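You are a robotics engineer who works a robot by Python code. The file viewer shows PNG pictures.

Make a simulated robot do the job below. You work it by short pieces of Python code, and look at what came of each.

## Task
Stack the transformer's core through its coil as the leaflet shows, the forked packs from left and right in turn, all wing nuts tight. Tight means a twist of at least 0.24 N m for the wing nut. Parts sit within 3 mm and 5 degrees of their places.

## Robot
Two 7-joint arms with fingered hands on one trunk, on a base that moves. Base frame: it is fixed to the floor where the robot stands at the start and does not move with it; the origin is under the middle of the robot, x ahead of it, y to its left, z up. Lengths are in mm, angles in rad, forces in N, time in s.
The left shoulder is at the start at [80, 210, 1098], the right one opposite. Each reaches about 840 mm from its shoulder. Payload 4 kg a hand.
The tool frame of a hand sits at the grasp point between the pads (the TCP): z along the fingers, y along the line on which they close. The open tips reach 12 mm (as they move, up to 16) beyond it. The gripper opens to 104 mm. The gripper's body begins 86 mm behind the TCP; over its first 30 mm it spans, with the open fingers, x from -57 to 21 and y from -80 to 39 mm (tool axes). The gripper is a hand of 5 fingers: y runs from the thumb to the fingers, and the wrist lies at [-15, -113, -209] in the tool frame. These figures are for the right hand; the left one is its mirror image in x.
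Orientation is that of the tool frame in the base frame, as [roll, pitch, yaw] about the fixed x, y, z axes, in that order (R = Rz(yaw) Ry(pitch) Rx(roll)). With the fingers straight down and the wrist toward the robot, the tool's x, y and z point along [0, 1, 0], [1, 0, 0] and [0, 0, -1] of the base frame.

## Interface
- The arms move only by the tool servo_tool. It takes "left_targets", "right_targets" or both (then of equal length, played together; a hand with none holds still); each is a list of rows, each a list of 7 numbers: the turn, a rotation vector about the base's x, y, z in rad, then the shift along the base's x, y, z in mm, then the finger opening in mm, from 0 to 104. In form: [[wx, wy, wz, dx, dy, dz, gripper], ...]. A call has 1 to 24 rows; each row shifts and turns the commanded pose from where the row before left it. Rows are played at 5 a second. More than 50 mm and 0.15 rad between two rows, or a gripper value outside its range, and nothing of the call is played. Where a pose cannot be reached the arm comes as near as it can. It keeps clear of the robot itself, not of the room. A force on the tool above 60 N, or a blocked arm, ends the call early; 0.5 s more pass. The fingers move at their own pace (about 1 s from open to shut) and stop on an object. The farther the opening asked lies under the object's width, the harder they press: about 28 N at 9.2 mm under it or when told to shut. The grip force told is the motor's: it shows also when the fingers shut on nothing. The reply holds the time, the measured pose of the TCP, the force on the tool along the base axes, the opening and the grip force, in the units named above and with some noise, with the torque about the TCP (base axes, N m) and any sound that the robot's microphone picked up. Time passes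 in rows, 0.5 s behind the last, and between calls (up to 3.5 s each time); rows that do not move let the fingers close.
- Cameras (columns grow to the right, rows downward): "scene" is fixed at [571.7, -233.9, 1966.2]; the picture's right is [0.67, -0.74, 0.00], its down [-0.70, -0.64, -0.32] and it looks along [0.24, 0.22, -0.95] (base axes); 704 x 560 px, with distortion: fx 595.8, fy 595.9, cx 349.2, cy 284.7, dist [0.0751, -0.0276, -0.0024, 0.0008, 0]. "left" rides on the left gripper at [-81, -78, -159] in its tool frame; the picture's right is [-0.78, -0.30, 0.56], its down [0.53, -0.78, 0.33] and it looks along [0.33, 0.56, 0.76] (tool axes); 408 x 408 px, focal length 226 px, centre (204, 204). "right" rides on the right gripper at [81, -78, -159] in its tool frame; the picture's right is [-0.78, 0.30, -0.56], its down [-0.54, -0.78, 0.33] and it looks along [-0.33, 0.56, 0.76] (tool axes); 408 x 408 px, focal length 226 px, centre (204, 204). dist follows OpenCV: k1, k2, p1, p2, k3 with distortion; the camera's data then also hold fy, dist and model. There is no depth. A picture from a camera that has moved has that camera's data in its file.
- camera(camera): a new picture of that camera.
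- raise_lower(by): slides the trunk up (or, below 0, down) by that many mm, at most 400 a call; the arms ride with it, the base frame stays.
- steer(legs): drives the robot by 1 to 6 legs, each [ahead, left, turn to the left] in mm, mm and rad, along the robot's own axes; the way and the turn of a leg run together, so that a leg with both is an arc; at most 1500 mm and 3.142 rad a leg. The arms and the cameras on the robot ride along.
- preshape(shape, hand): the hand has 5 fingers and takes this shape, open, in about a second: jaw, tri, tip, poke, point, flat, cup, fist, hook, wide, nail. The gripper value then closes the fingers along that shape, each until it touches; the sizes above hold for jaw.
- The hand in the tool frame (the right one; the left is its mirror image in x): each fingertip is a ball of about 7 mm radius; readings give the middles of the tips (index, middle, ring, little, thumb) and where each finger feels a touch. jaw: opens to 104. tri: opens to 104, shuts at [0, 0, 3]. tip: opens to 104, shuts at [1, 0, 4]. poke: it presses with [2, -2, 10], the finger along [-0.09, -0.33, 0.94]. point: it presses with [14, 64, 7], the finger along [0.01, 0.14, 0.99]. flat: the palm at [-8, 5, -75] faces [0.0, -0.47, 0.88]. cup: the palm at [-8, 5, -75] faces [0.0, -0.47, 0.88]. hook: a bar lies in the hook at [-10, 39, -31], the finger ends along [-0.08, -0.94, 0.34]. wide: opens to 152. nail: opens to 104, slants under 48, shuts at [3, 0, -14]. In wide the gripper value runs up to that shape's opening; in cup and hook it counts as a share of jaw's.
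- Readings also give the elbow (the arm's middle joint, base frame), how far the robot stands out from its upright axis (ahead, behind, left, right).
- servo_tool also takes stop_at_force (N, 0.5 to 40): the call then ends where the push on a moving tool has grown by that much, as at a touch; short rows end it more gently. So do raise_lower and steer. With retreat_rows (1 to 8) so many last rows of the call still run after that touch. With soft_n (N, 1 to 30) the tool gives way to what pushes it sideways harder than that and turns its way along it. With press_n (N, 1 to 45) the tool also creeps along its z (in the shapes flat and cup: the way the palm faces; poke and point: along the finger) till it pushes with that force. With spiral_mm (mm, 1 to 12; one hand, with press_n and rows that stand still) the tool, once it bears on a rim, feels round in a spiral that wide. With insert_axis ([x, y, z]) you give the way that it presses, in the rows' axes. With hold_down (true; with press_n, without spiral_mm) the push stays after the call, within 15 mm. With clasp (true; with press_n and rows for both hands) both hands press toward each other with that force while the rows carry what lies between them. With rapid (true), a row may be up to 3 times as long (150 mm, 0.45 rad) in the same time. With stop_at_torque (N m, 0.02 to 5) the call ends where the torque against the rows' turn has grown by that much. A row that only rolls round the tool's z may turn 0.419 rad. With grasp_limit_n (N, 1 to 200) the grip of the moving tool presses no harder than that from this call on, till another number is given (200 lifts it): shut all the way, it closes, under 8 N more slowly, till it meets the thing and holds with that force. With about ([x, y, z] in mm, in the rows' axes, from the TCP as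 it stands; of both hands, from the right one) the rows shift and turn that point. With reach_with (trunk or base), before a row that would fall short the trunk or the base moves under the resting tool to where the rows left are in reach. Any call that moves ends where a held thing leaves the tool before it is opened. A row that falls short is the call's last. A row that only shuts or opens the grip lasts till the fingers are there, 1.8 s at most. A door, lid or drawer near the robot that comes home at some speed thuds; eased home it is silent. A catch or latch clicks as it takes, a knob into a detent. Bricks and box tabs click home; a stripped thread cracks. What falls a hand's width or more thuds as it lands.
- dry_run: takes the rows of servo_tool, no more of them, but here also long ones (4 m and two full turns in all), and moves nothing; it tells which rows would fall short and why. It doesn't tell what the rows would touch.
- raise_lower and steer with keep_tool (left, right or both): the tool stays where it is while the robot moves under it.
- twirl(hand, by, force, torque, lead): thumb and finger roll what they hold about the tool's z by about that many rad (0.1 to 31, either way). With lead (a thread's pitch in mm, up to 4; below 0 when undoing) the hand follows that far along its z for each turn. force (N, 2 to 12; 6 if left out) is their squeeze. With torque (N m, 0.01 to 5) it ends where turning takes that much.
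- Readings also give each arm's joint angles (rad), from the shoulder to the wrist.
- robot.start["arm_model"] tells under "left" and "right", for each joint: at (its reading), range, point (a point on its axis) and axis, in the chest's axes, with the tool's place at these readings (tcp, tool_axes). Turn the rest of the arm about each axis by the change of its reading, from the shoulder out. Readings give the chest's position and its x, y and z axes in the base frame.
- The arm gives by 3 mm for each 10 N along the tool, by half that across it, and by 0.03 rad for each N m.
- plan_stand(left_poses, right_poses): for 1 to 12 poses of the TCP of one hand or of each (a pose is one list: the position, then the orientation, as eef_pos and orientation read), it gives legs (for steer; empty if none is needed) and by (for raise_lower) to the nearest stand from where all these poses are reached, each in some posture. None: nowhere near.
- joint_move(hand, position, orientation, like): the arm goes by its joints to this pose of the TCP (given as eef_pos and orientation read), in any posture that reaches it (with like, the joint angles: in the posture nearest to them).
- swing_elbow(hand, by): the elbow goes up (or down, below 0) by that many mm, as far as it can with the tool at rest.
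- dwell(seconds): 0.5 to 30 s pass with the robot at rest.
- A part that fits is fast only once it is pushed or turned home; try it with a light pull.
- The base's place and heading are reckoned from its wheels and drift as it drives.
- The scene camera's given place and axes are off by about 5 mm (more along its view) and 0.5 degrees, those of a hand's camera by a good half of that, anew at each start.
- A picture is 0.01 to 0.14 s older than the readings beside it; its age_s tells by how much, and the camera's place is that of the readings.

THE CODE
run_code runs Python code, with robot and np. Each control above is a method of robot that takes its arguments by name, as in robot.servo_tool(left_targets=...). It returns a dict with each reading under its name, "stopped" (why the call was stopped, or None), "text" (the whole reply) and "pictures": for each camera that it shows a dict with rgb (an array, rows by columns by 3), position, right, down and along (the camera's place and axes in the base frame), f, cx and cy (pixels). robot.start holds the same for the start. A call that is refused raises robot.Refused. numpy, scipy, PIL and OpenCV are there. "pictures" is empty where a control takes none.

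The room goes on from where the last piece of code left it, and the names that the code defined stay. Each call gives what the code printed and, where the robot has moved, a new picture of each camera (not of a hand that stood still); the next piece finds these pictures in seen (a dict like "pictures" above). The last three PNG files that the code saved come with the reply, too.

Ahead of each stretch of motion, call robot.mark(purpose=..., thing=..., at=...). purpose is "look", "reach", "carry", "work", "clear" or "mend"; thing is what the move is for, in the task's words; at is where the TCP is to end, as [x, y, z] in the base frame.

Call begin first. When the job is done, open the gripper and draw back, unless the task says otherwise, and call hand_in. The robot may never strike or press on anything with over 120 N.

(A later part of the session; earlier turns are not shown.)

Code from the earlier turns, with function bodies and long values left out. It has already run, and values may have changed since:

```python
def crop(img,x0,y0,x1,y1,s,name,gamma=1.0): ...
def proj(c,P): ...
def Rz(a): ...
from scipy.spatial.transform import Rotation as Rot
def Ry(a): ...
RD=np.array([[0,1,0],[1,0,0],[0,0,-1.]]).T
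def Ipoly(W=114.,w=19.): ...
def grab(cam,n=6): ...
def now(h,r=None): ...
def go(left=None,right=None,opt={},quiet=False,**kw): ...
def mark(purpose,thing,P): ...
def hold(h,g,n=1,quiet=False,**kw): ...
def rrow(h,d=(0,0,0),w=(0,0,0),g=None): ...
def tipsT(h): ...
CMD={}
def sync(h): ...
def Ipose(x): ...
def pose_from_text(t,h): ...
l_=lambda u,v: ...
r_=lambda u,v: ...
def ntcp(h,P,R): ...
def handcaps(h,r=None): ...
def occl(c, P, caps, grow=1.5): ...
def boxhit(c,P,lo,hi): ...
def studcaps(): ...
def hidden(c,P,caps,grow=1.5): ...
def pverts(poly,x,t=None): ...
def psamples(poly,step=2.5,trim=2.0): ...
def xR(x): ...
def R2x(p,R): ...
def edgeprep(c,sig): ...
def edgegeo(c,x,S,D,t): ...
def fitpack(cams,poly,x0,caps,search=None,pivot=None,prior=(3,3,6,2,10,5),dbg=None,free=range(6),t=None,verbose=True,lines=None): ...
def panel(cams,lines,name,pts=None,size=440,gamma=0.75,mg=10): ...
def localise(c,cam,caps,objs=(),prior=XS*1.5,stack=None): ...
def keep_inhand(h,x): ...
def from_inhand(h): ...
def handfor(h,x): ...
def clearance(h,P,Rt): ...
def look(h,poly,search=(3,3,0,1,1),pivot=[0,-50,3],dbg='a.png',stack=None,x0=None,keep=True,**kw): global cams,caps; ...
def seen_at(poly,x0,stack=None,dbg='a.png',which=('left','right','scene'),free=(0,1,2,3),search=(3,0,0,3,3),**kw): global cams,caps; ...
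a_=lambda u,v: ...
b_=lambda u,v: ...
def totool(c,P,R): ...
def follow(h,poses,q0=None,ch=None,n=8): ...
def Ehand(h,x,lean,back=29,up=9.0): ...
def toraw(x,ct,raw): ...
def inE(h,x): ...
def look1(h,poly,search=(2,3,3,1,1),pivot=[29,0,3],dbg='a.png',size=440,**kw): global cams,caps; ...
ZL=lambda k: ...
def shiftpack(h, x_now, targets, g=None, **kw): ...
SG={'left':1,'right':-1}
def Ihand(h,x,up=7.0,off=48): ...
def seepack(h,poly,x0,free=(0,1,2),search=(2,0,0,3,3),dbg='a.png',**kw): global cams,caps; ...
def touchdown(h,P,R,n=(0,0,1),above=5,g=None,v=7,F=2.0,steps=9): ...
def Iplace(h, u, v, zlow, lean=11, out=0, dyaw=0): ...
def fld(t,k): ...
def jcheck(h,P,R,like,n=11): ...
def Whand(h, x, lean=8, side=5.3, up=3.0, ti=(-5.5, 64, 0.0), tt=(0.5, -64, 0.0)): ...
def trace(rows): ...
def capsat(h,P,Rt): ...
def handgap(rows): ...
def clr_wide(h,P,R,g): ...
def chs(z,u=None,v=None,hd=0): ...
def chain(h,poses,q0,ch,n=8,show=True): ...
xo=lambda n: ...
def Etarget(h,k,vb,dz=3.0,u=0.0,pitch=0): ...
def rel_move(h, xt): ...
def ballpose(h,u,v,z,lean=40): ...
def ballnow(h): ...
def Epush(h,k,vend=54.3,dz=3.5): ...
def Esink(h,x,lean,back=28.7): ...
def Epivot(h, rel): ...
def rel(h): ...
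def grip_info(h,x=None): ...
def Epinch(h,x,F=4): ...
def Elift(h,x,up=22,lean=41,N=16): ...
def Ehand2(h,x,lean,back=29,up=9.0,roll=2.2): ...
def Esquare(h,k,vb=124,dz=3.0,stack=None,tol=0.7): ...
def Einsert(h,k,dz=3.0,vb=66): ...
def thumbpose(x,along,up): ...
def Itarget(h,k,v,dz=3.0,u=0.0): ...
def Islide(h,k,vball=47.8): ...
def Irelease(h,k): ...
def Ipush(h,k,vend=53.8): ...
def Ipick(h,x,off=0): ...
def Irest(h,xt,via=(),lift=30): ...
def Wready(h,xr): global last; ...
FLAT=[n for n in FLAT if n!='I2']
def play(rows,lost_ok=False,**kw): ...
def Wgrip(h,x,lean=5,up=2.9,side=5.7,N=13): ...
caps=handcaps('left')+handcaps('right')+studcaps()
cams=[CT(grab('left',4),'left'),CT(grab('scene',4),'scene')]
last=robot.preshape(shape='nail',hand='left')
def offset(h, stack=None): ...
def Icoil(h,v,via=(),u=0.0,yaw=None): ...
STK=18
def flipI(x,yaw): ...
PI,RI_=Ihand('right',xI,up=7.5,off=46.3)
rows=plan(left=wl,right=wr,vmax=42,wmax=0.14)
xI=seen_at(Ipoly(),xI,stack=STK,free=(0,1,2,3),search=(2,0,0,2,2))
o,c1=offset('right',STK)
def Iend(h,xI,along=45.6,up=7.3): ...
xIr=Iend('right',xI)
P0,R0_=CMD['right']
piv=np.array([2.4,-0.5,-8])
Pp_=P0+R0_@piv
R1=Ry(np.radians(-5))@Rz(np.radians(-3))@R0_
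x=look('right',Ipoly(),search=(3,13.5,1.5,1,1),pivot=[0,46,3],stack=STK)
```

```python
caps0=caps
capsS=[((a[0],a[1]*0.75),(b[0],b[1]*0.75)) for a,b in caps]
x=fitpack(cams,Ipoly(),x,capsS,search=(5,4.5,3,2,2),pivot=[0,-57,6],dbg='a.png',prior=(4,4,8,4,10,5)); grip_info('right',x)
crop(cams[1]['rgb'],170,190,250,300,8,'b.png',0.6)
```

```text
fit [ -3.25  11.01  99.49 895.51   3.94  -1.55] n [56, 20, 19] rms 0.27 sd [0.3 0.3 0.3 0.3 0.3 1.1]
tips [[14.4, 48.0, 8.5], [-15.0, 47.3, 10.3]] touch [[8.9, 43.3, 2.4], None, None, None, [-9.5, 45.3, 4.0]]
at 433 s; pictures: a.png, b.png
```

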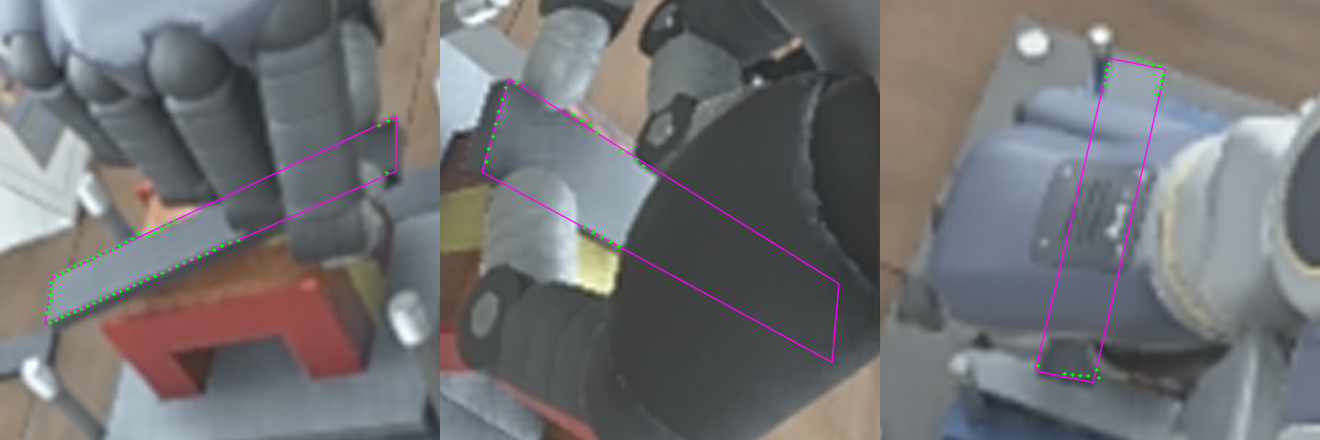

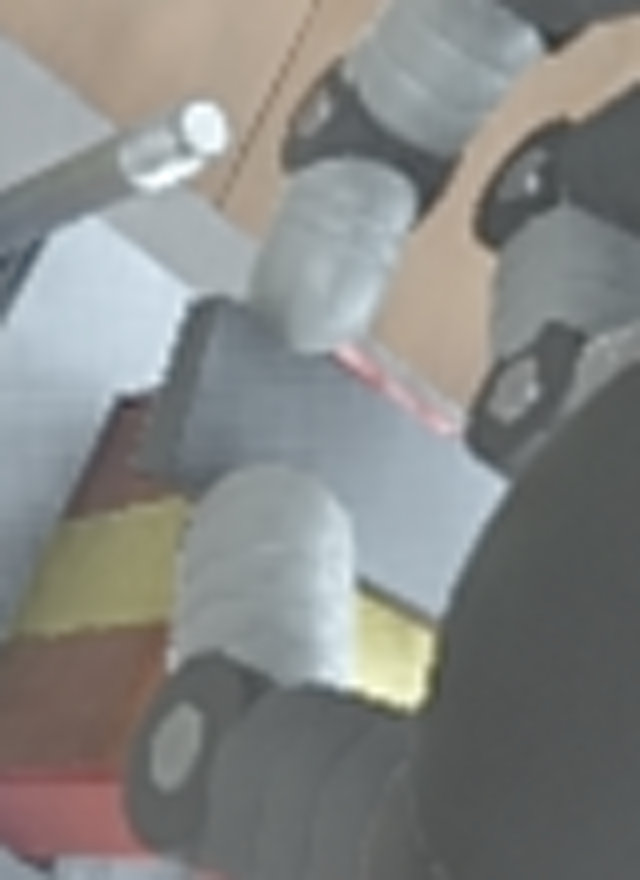

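```python
keep_inhand('right',x)
def Ilook(h,k):
    global cams,caps
    caps=handcaps('left')+handcaps('right')+studcaps(); cams=[localise(grab(c,4),c,caps,FLAT,stack=STK) for c in('left','right','scene')]
    cS=[((a[0],a[1]*0.8),(b[0],b[1]*0.8)) for a,b in caps]; x0=from_inhand(h)
    x=fitpack(cams,Ipoly(),x0,cS,search=(4,6,1.5,1,1),pivot=[0,-SG[h]*46,3],dbg='a.png',prior=(2,2,6,2,10,4)); print('  was',x0.round(1)); keep_inhand(h,x); grip_info(h)
    V=np.vstack(pverts(Ipoly(),x,6)[:2]); print('u',V[:,0].min().round(1),V[:,0].max().round(1),'|v|',np.abs(V[:,1]).min().round(1),np.abs(V[:,1]).max().round(1),'z',V[:,2].min().round(1)); return x
print(len(pverts(Ipoly(),x,6)))
Pa,Ra=Iplace('right',0.3,39.8,893,lean=8,out=4); print(Pa,np.degrees(Rot.from_matrix(Ra@RD.T).as_euler('xyz')),now('right')[0])
go(right=[(Pa,Ra,0)],vmax=6,wmax=0.035)
x=Ilook('right',4)
```

```text
2
[-40.63622951  40.02835636 891.0775613 ] [-8.38017645  3.98192148 84.54173525] [-43.78944558   4.62278436 894.9       ]
  track err right [-0.   1.8 -0.8] [ 0.25 -0.14  0.19]
right T [-40.7  41.8 890.3] rpy [-8.5  3.7 84.7] F [-0.2 -0.2 -1.1] M [-0.    0.04  0.01] w 10.8 gf 22.0 q [-0.01  0.13 -0.4   1.6   0.5  -1.32 -1.14] elb [-337. -178. 1043.]
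    tips [6.4, 13.0, -13.4] [2.8, -16.3, -13.9] mean F 
  t 435.1 chest z 1343.4 ['right_touch: [[3.7, 7.8, -7.0], -, -, -, [0.5, -10.7, -7.3]]']
 loc left [-1.48 -0.28  0.85 -0.07  0.03  0.08] [180, 5, 67, 38] 3 cost 12.7
 loc right [ 0.06 -0.59  0.75  0.09 -0.09 -0.04] [115, 75, 31] 3 cost 6.5
fit [ -0.16  40.41  89.18 890.84   4.47   2.19] n [44, 24, 19] rms 0.25 sd [0.4 0.2 0.3 0.3 0.3 1.1]
  was [  0.3  41.7  90.2 893.4   0.5   2.1]
tips [[14.7, 48.5, 7.7], [-14.7, 47.4, 9.6]] touch [[9.1, 44.9, 2.2], None, None, None, [-9.5, 43.3, 3.6]]
u -57.1 57.3 |v| 29.9 51.1 z 886.0
at 435 s; pictures: scene, right, a.png
```

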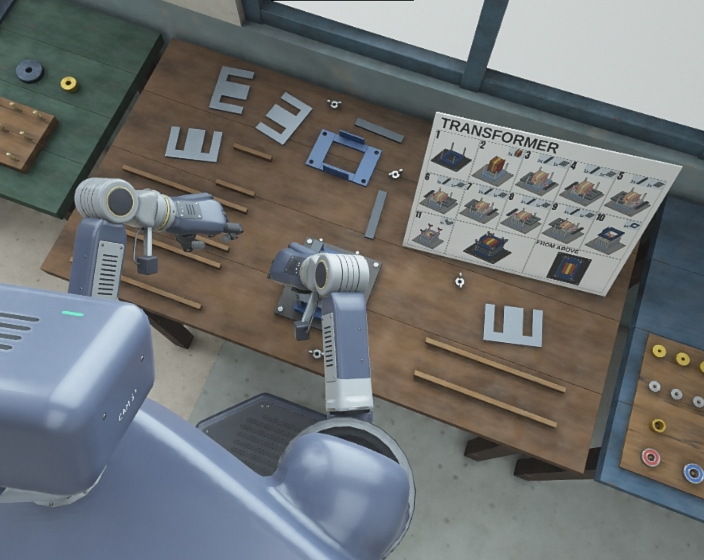

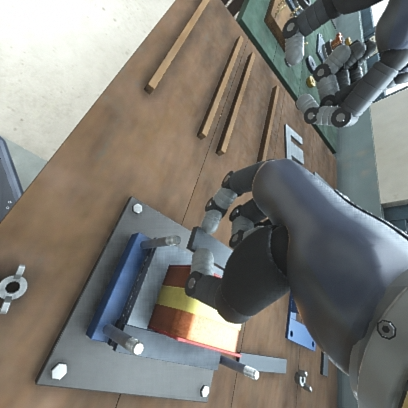

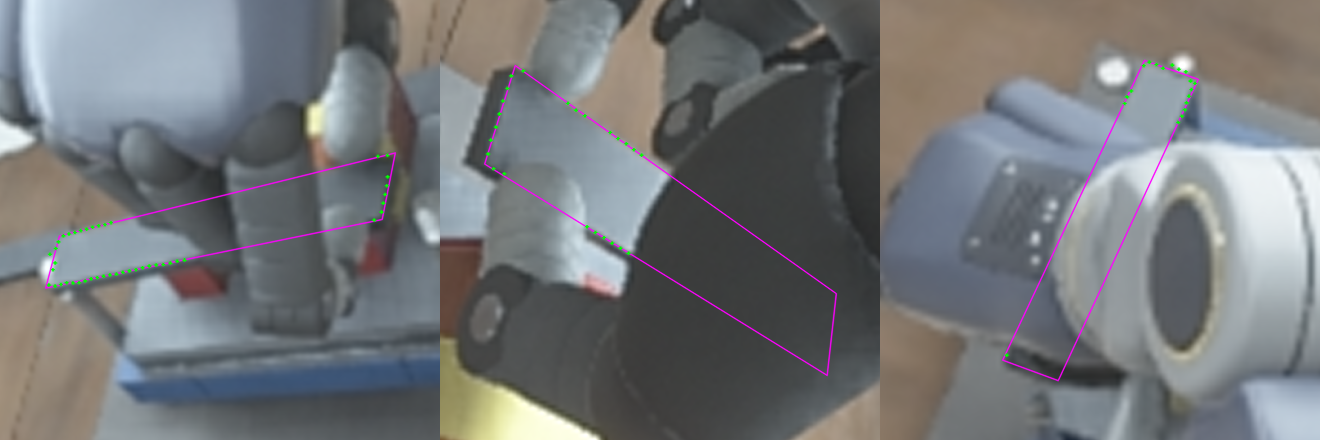

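```python
def Idown(h,k,v=38.8):
    s=SG[h]; x=from_inhand(h); P0,R0=CMD[h]; piv=np.array([-2.4*s,-0.5,-8]); Pp=P0+R0@piv
    near=xR(x)@[0,-s*46,0]+[x[0],x[1],x[3]]; dy=(-90*s-x[2]+180)%360-180; R1=Rz(np.radians(dy))@R0
    d1=np.array([np.clip(0.2-x[0],-1,1),s*(v+1.0)-near[1],-12]); d2=np.array([d1[0],s*v-near[1],ZL(k)+2.5-near[2]]); print(near.round(1),round(dy,1),d2.round(1))
    go(**{h:[(Pp+d1-R1@piv,R1,0),(Pp+d2-R1@piv,R1,0)]},vmax=5,opt=dict(stop_at_force=2.8))
    if last['stopped']: return False
    play({h:[rrow(h,(0,0,-1.0))]*6},stop_at_force=2.5); return True
ok=Idown('right',4)
x=Ilook('right',4)
```

```text
[-46.   41.2 894.4] 0.8 [  0.4 -80.  -46.8]
right T [-40.8  35.4 891.3] rpy [-8.5  3.7 84.8] F [ 0.6  1.5 -0.8] M [-0.01  0.04  0.08] w 10.1 gf 21.1 q [ 0.    0.12 -0.39  1.6   0.5  -1.33 -1.16] elb [-340. -177. 1043.]
    tips [6.0, 12.7, -12.4] [4.3, -15.7, -14.4] mean F 
  t 436.4 chest z 1343.1 ['right_touch: [[6.1, 7.7, -5.7], -, -, -, [8.8, -11.4, -7.8]]', "stopped in row 4 (right hand): the force on the tool changed by as much as was asked; the commanded pose now lies on the row's line, as far along as the tool got"]
 loc left [-1.58 -0.32  0.85 -0.07  0.03  0.08] [179, 6, 78, 39] 3 cost 13.8
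 loc right [ 0.44 -0.35  0.24  0.07 -0.09 -0.05] [118, 74, 31] 3 cost 5.3
fit [  1.11  36.49  90.79 883.58  11.19   0.42] n [39, 26, 12] rms 0.25 sd [0.6 0.2 0.5 0.4 0.4 1.2]
  was [ -0.3  34.1  89.3 891.8   4.5   2.2]
tips [[13.5, 50.9, 8.6], [-14.7, 53.2, 12.1]] touch [[8.1, 49.4, 2.5], None, None, None, [-10.5, 54.7, 4.2]]
u -54.9 58.3 |v| 26.3 46.7 z 872.5
at 436 s; pictures: scene, right, a.png
```

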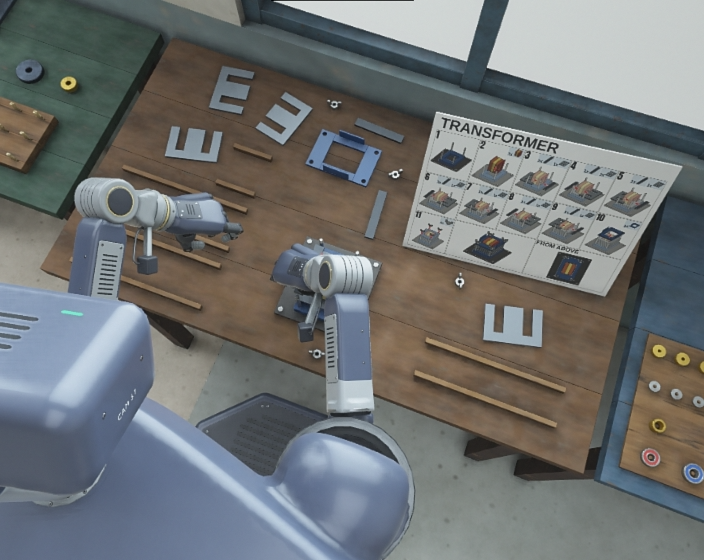

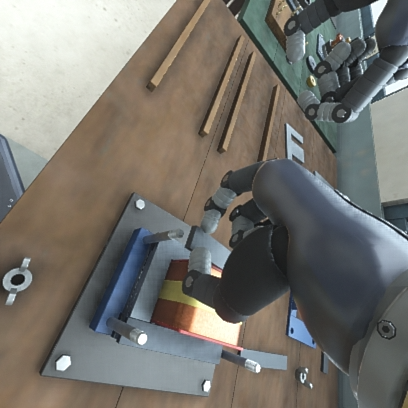

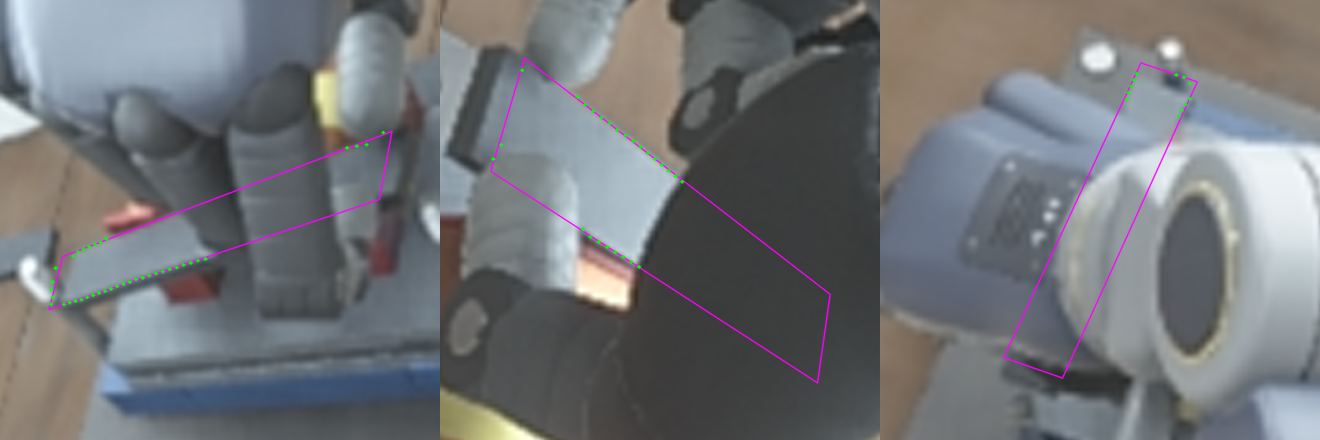

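```python
P0,R0_=CMD['right']
go(right=[(P0+[0,4.6,-3],R0_,0),(P0+[0,4.2,-46.5],R0_,0)],vmax=5,rnd=2,opt=dict(stop_at_force=3.0))
x0=from_inhand('right'); x0[4]=3; x0[3]=max(x0[3],848); x0[0]=0
cams=[localise(grab(c,4),c,caps,FLAT,stack=STK) for c in('left','right','scene')]; caps=handcaps('left')+handcaps('right')+studcaps()
cS=[((a[0],a[1]*0.8),(b[0],b[1]*0.8)) for a,b in caps]
x=fitpack(cams,Ipoly(),np.array([0,39,90,848,3,0.]),cS,search=(3,3,1.5,2,2),pivot=[0,-57,0],dbg='a.png',prior=(2,2,6,3,10,4)); grip_info('right',x)
```

```text
right T [-40.6  40.8 872.2] rpy [-8.5  3.7 84.8] F [ 0.1  1.4 -1. ] M [-0.04  0.05  0.1 ] w 10.1 gf 21.0 q [-0.01  0.12 -0.4   1.54  0.51 -1.26 -1.18] elb [-338. -176. 1041.]
    tips [3.8, 13.0, -12.2] [4.3, -15.7, -14.4] mean F 
  t 438.4 chest z 1343.0 ['right_touch: [[0.0, 7.2, -6.1], -, -, -, [2.0, -11.4, -6.1]]', "stopped in row 7 (right hand): the force on the tool changed by as much as was asked; the commanded pose now lies on the row's line, as far along as the tool got"]
 loc left [-1.39 -0.51  0.63 -0.06  0.02  0.08] [179, 5, 79, 39] 3 cost 16.1
 loc right [ 0.42 -0.68  1.15  0.08 -0.16 -0.06] [61, 22, 63, 31] 2 cost 12.5
fit [ -2.53  34.45  90.11 851.3    6.61  -6.53] n [30, 10, 8] rms 0.33 sd [0.9 0.4 0.6 0.6 0.9 2.3]
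tips [[24.0, 45.4, 23.9], [-3.6, 49.6, 30.6]] touch [[17.0, 40.9, 20.1], None, None, None, [-1.1, 44.9, 22.7]]
at 438 s; pictures: scene, right, a.png
```

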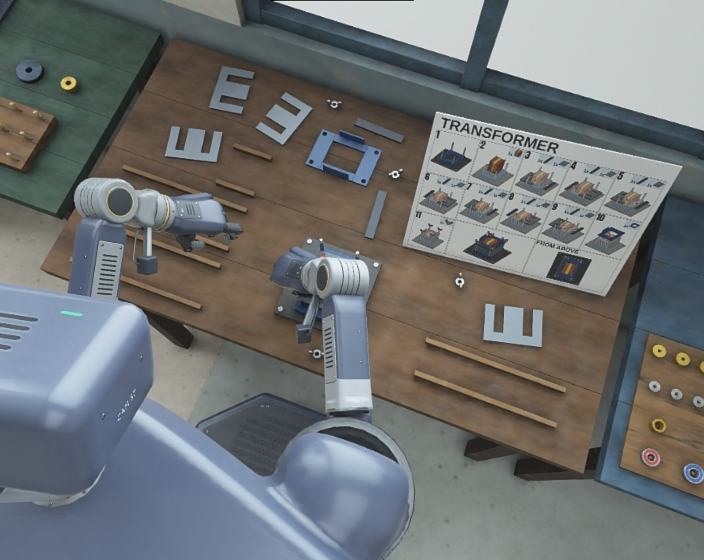

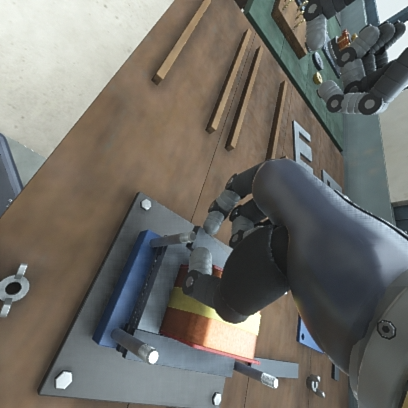

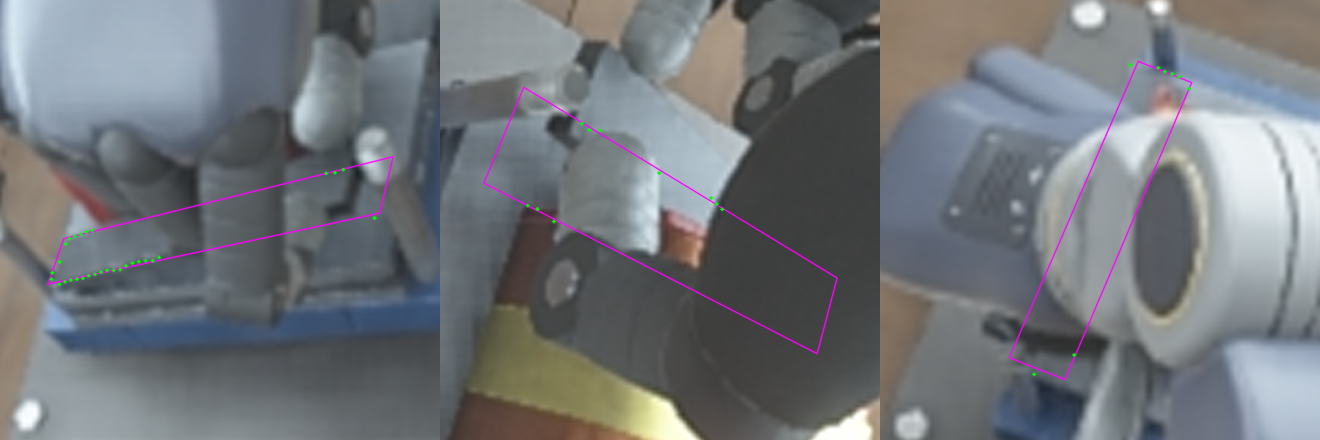

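```python
x0=from_inhand('right'); print(x0.round(1))
x=fitpack(cams,Ipoly(),x0+[-2.5,0,0,0,0,0],cS,search=(6,6,3,2,2),pivot=[0,46,3],dbg='a.png',prior=(2,2,6,3,10,4)); grip_info('right',x)
V=np.vstack(pverts(Ipoly(),x,6)[:2]); print(V.round(1)); print(last['text'])
```

```text
[  1.3  41.9  90.8 864.5  11.2   0.4]
fit [ -2.91  39.97  87.91 862.62  14.93  -1.62] n [40, 11, 7] rms 0.38 sd [0.5 0.5 0.8 0.6 0.6 1.9]
tips [[14.0, 46.2, 8.2], [-14.3, 49.7, 12.2]] touch [[7.5, 40.8, 4.6], None, None, None, [-10.9, 44.0, 5.2]]
[[ 53.3  28.7 853.5]
 [ 54.   47.6 854. ]
 [-56.1  50.8 883.4]
 [-56.8  31.9 882.8]
 [ 51.8  28.9 847.7]
 [ 52.5  47.9 848.2]
 [-57.6  51.  877.6]
 [-58.3  32.1 877. ]]
clock: 438.4
left_eef_pos: [723.2, 231.2, 949.4]
left_orientation: [-3.139, 0.002, 1.035]
left_ft_force: [-0.5, 0.2, 0.6]
left_moment: [0.0, 0.04, 0.0]
left_gripper_width: 29.9
left_gripper_force: 0.1
left_shape: nail
left_fingertips: [[-2.0, 22.5, -13.7], [9.4, -4.0, -46.8], [25.3, -7.2, -56.0], [37.2, -9.2, -61.7], [-2.5, -22.7, -14.8]]
left_joint angles: [0.19, 0.028, 0.009, 1.871, 0.569, -1.578, -1.018]
left_elbow: [401.4, 148.8, 1041.4]
right_eef_pos: [781.9, 78.4, 872.2]
right_orientation: [-3.076, 0.148, -2.844]
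right_ft_force: [-0.4, 1.4, -1.0]
right_moment: [-0.05, 0.03, 0.1]
right_gripper_width: 10.1
right_gripper_force: 21.0
right_shape: nail
right_fingertips: [[3.8, 13.0, -12.2], [-9.3, -1.8, -59.2], [-25.0, -4.7, -66.4], [-36.8, -4.5, -70.3], [4.3, -15.7, -14.4]]
right_touch: [[0.0, 7.2, -6.1], -, -, -, [2.0, -11.4, -6.1]]
right_joint angles: [-0.012, 0.115, -0.396, 1.541, 0.506, -1.262, -1.176]
right_elbow: [585.0, -232.7, 1041.2]
right joints allow a turn about the tool's z of: [2.967, -2.443]
trunk travel left (down, up): [-717.0, 123.0]
robot x, y, heading: [415.4, -68.7, 0.383]
stands out: [463.0, 270.0, 317.0, 275.0]
chest position: [416.1, -68.3, 1343.0]
chest axes: [[0.9274, 0.3741, -0.0017], [-0.3741, 0.9274, -0.0006], [0.0013, 0.0012, 1.0]]
stopped in row 7 (right hand): the force on the tool changed by as much as was asked; the commanded pose now lies on the row's line, as far along as the tool got
at 438 s; pictures: a.png
```

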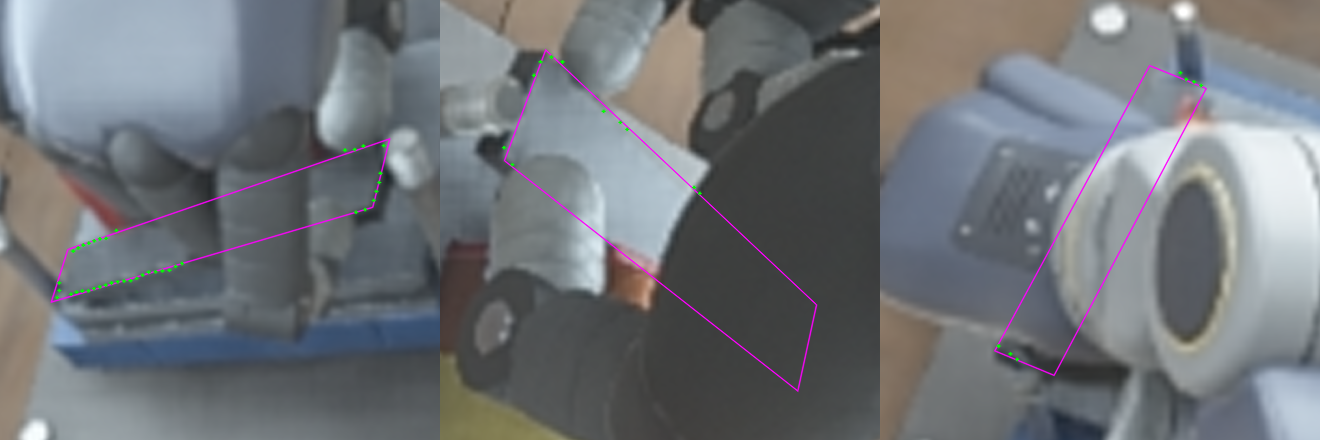

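```python
cl=grab('left',8); cr=grab('right',8)
p=proj(cams[0],np.array([0,38,860.])); print(p)
crop(cl['rgb'],int(p[0])-60,int(p[1])-45,int(p[0])+60,int(p[1])+45,9,'a.png',0.55); crop(cr['rgb'],150,180,280,330,6,'b.png',0.55)
```

```text
[246.20949684 136.60157326]
at 438 s; pictures: a.png, b.png
```

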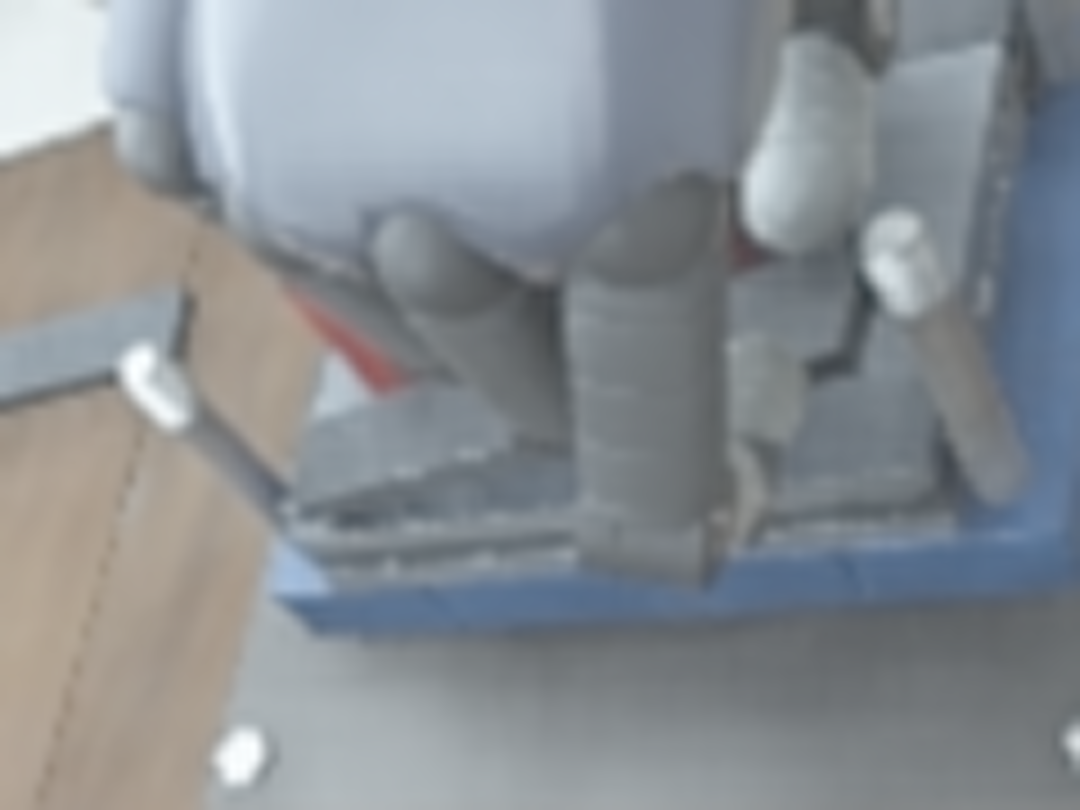

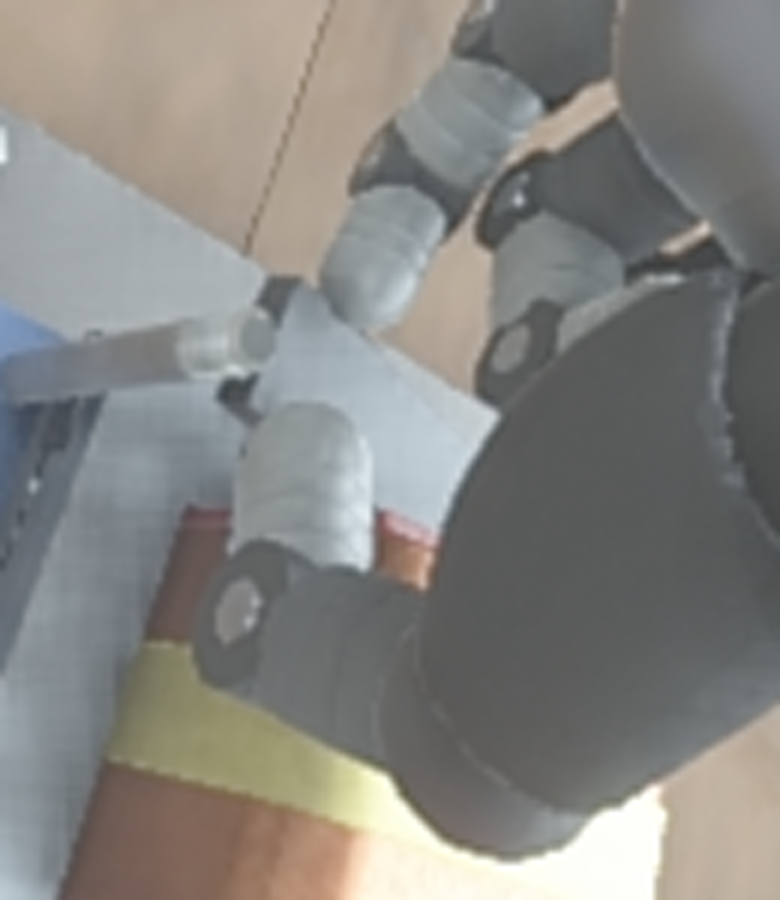

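```python
P0,R0_=CMD['right']; piv=np.array([2.4,-0.5,-8]); Pp_=P0+R0_@piv; R1=Rz(np.radians(3))@R0_
go(right=[(Pp_+[0.5,-0.5,-6]-R1@piv,R1,0),(Pp_+[0.5,-1.5,-31]-R1@piv,R1,0)],vmax=4,rnd=2,opt=dict(stop_at_force=3.5))
print(tipsT('right')[[0,4]].round(1))
caps=handcaps('left')+handcaps('right')+studcaps(); cams=[localise(grab(c,4),c,caps,FLAT,stack=STK) for c in('left','right','scene')]
cS=[((a[0],a[1]*0.8),(b[0],b[1]*0.8)) for a,b in caps]
zn=tipsT('right')[[0,4],2].mean()-9.5; ang=np.degrees(np.arcsin((zn-845.1)/104))
x=fitpack(cams,Ipoly(),np.array([-0.5,38.5,90,845.1+57*np.sin(np.radians(ang)),ang,0.]),cS,search=(2,1.5,1.5,2,2),pivot=[0,-57,0],dbg='a.png',prior=(2,2,6,2,3,4)); grip_info('right',x)
```

```text
right T [-39.8  37.7 849. ] rpy [-8.3  3.7 87.7] F [-0.6 -0.9 -0.4] M [ 0.02 -0.03 -0.02] w 0.0 gf 21.0 q [-0.    0.12 -0.39  1.46  0.54 -1.23 -1.27] elb [-337. -177. 1042.]
    tips [5.0, 4.2, -14.2] [5.2, -6.0, -17.1] mean F 
  t 440.6 chest z 1343.1 ['right_touch: [-, -, -, -, [-6.5, -26.9, -20.8]]', "stopped in row 9 (right hand): the force on the tool changed by as much as was asked; the commanded pose now lies on the row's line, as far along as the tool got"]
[[-46.6  43.  862. ]
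 [-47.6  33.1 865.5]]
 loc left [-1.48 -0.32  0.61 -0.07 -0.    0.08] [179, 6, 70, 36] 3 cost 14.4
 loc right [ 0.31 -1.22  1.04  0.2  -0.08 -0.03] [140, 44, 31] 2 cost 12.1
fit [  2.53  39.43  91.69 852.84   5.82   1.44] n [5, 2, 3] rms 0.24 sd [1.3 0.8 1.1 1.6 0.9 3.4]
tips [[4.8, 49.7, 4.3], [-5.2, 51.3, 7.4]] touch [None, None, None, None, [-26.6, 42.4, 14.5]]
at 441 s; pictures: scene, right, a.png
```

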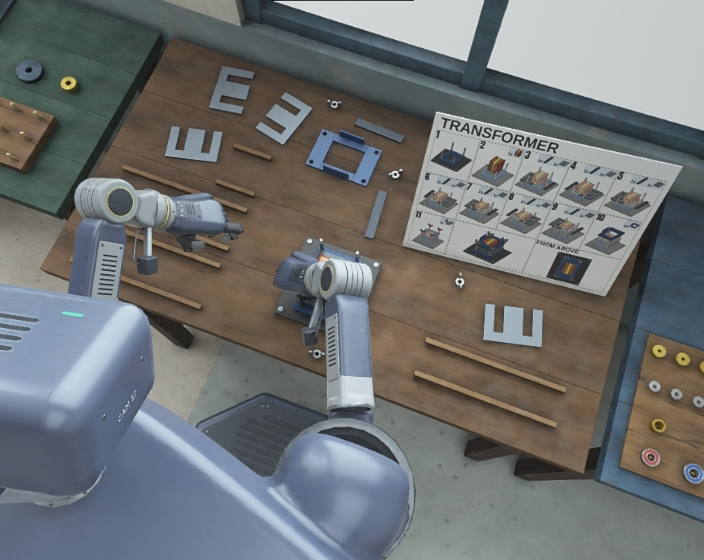

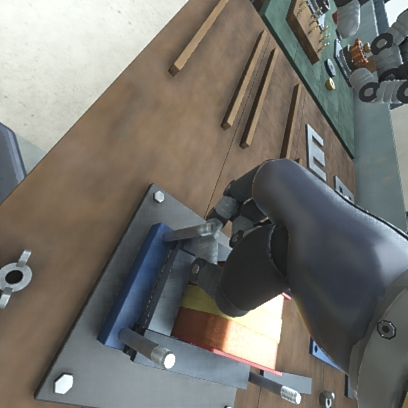

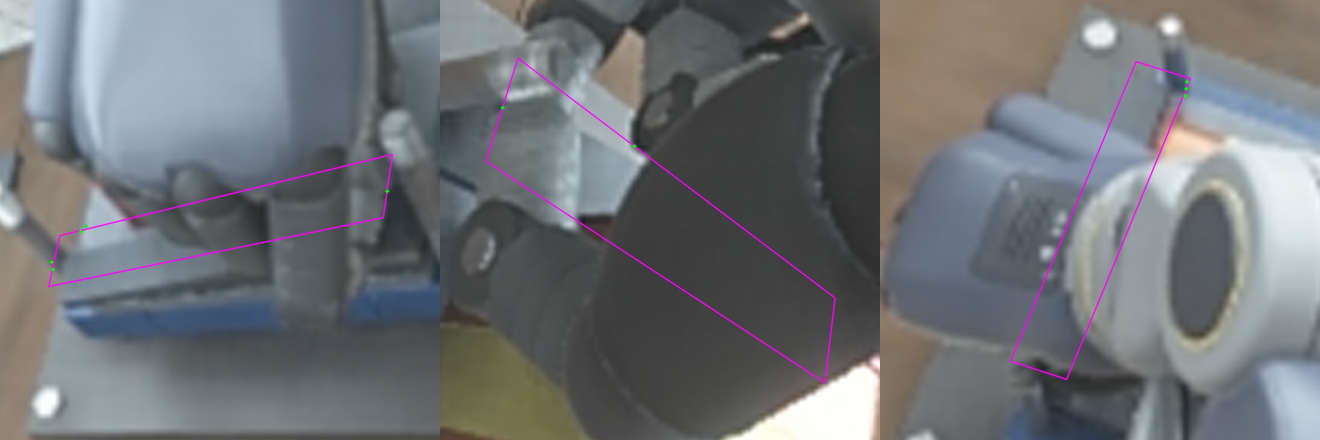

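```python
names=[k for k,v in globals().items() if callable(v) and getattr(v,'__module__',None)in('__main__',None,__name__)]
print(names)
print(now('right'),now('left'))
```

```text
['crop', 'grab', 'cam_axes', 'proj', 'ray', 'onz', 'tri', 'cp', 'Sb', 'Lb', 'Rb', 'Rz', 'T2B', 'B2T', 'ortho', 'Sc', 'Rc', 'Lc', 'show', 'rv', 'rpy2R', 'R2rpy', 'Rx', 'Ry', 'fk', 'pose', 'ik', 'reach', 'RT', 'leg_to', 'Epoly', 'Ipoly', 'render_prism', 'fit_prism', 'place', 'opoly', 'toT', 'RB', 'overlay', 'edge_pts', 'rect', 'segs', 'fixsegs', 'fixpts', 'blob', 'meas_fix', 'bundle', 'VT', 's_', 'l_', 'r_', 'coilpt', 'boxlines', 'planeview', 'rep', 'now', 'dense', 'profile', 'mkrows', 'play', 'plan', 'dry', 'go', 'mark', 'chest', 'swivel', 'toolcam', 'jpath', 'jmove', 'handmask', 'addview', 'hold', 'CT', 'coilpt6', 'coil_in', 'hullmask', 'studmask', 'coilmask', 'fit_edges', 'coiledges', 'red', 'lum', 'cpt', 'ff', 'rrow', 'lumview', 'localise', 'fixchan', 'HR', 'tcp', 'circ', 'tipsT', 'handmask2', 'seeflat', 'sync', 'Iedges', 'linefit', 'Ipose', 'pose_from_text', 'ntcp', 'handcaps', 'occl', 'boxhit', 'studcaps', 'hidden', 'pverts', 'psamples', 'xR', 'R2x', 'edgeprep', 'edgegeo', 'fitpack', 'panel', 'keep_inhand', 'from_inhand', 'handfor', 'clearance', 'look', 'seen_at', 'a_', 'b_', 'totool', 'follow', 'Ehand', 'toraw', 'inE', 'look1', 'ZL', 'shiftpack', 'Ihand', 'seepack', 'touchdown', 'Iplace', 'fld', 'jcheck', 'Whand', 'trace', 'capsat', 'handgap', 'clr_wide', 'chs', 'chain', 'xo', 'Etarget', 'rel_move', 'ballpose', 'ballnow', 'Epush', 'Esink', 'Epinch', 'Epivot', 'rel', 'grip_info', 'Elift', 'Ehand2', 'Esquare', 'Einsert', 'thumbpose', 'Wgrip', 'Itarget', 'Islide', 'Irelease', 'Ipush', 'Ipick', 'Irest', 'Wready', '_play', 'offset', 'Icoil', 'flipI', 'Iend', 'Ilook', 'Idown']
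(array([-39.80739718,  37.68686292, 849.        ]), array([[-0.98916355,  0.04068107,  0.14106922],
       [ 0.03102267,  0.99706434, -0.07000214],
       [-0.14350285, -0.06486723, -0.98752173]])) (array([-38.80397033, 204.16584998, 949.4       ]), array([[ 0.79301278,  0.60919677, -0.00316547],
       [ 0.60920172, -0.79301486,  0.00083761],
       [-0.002     , -0.00259265, -0.99999464]]))
at 441 s; pictures: none, as the robot has not moved
```

```python
L=grab('left');Rr=grab('right');S=grab('scene')
print(L.keys())
crop(L['rgb'],0,0,408,408,2.2,'a.png',gamma=0.7)
crop(Rr['rgb'],0,0,408,408,2.2,'b.png',gamma=0.7)
crop(S['rgb'],0,0,704,560,1.6,'c.png',gamma=0.8)
```

```text
dict_keys(['position', 'right', 'down', 'along', 'f', 'cx', 'cy', 'age_s', 'rgb'])
at 441 s; pictures: a.png, b.png, c.png
```

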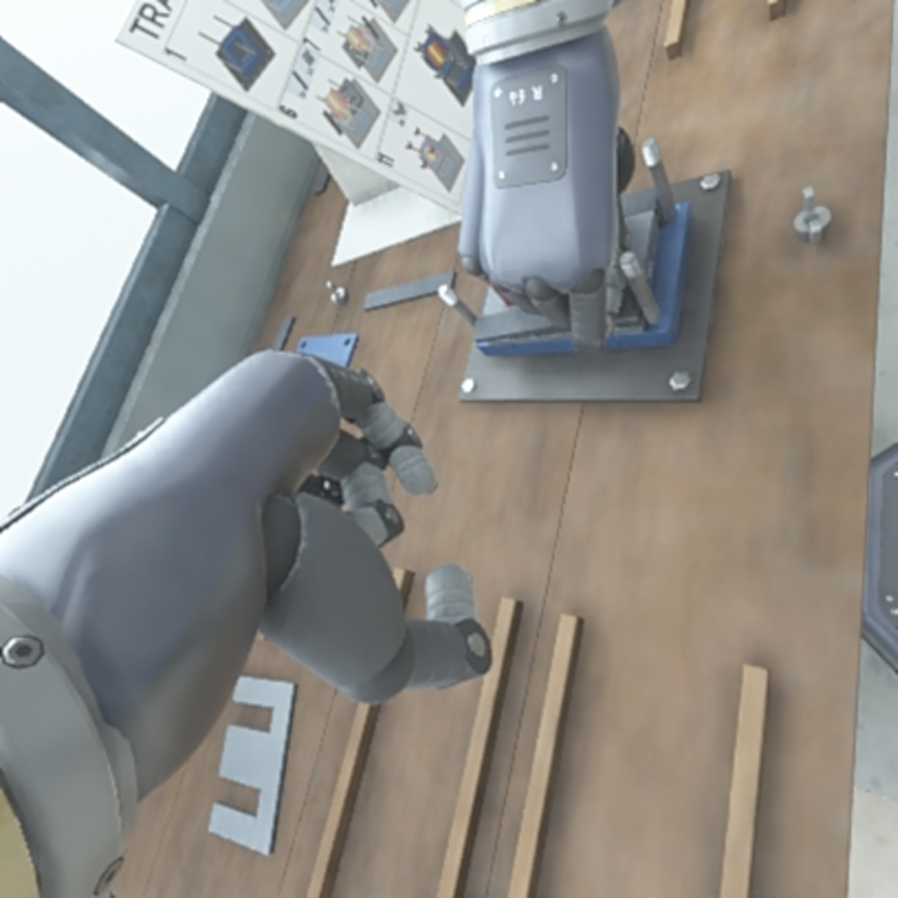

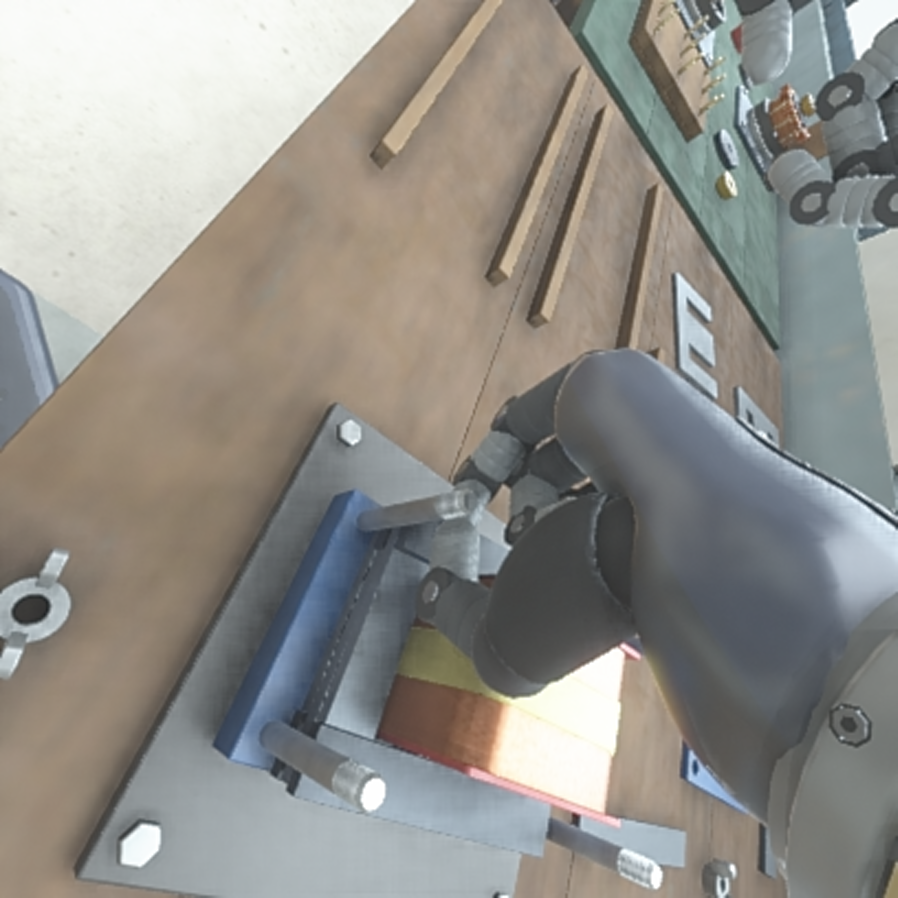

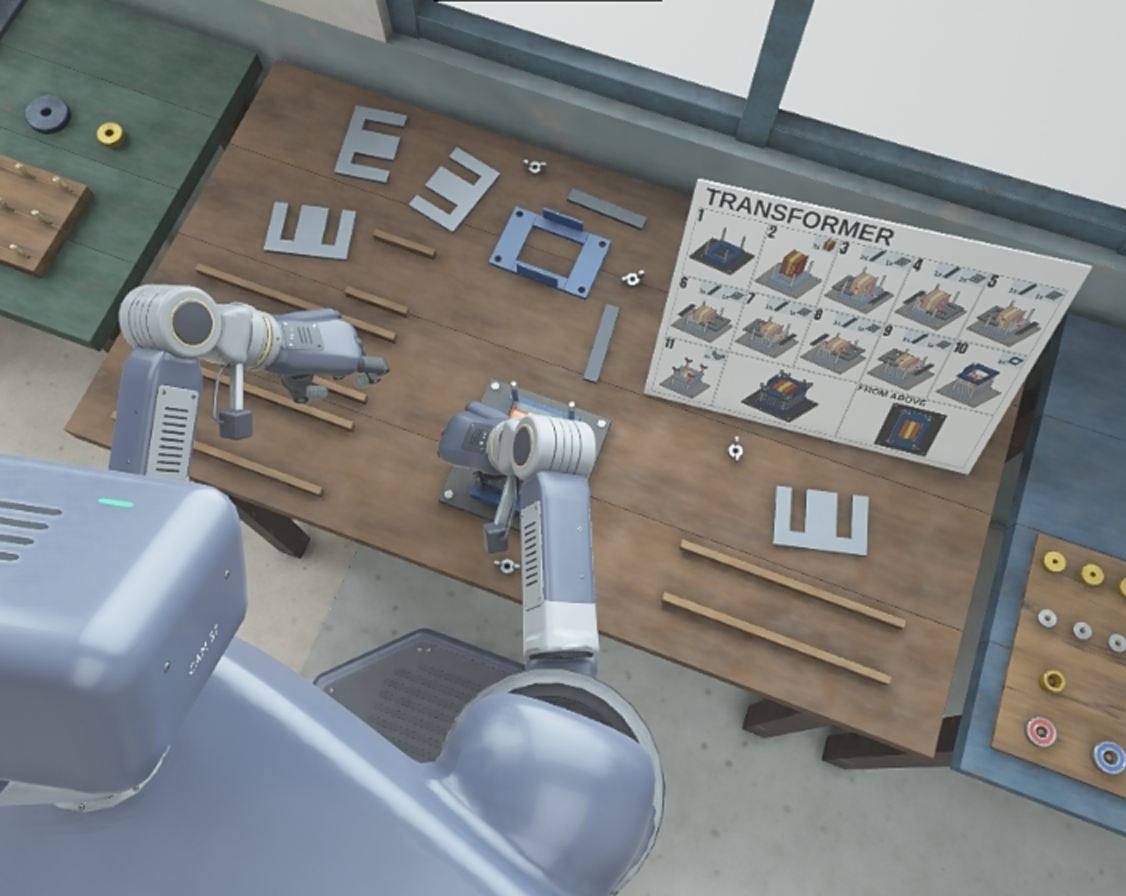

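```python
h='right'; sync(h); P0,R0=CMD[h]
mark('clear','straight pack',P0+[-1.5,0,62])
play({h:[rrow(h,(-1.0,0,3)),rrow(h,(-0.5,0,6)),rrow(h,(0,0,10)),rrow(h,(0,0,13)),rrow(h,(0,0,14)),rrow(h,(0,0,11)),rrow(h,(0,0,5))]},lost_ok=True,stop_at_force=4)
print(last['stopped'])
STK=24
xI4=seen_at(Ipoly(),np.array([0,38,90,ZL(4),0,0.]),stack=24,free=(0,1,2))
L=grab('left'); crop(L['rgb'],170,50,370,220,4.5,'b.png',gamma=0.7)
```

```text
track err right [-0.5  1.8 -0.2] [-0.   -0.    0.17]
right T [-41.8  39.4 910.8] rpy [-8.3  3.7 87.8] F [-0.8 -0.7  0. ] M [ 0.02  0.   -0.03] w 0.0 gf 21.1 q [-0.01  0.16 -0.39  1.64  0.53 -1.4  -1.16] elb [-328. -176. 1040.]
    tips [3.8, 4.0, -13.6] [3.9, -5.6, -16.1] mean F 
  t 443.6 chest z 1343.1 []
None
 loc left [-1.4  -0.26  0.76 -0.07  0.03  0.07] [179, 6, 75, 36] 3 cost 10.4
 loc right [ 0.16 -1.11  0.47  0.08 -0.02 -0.17] [25, 52, 83, 31] 3 cost 8.1
fit [ -0.47  42.    95.29 845.13   0.     0.  ] n [86, 7, 10] rms 0.22 sd [0.3 0.2 0.3]
at 444 s; pictures: scene, right, a.png, b.png
```

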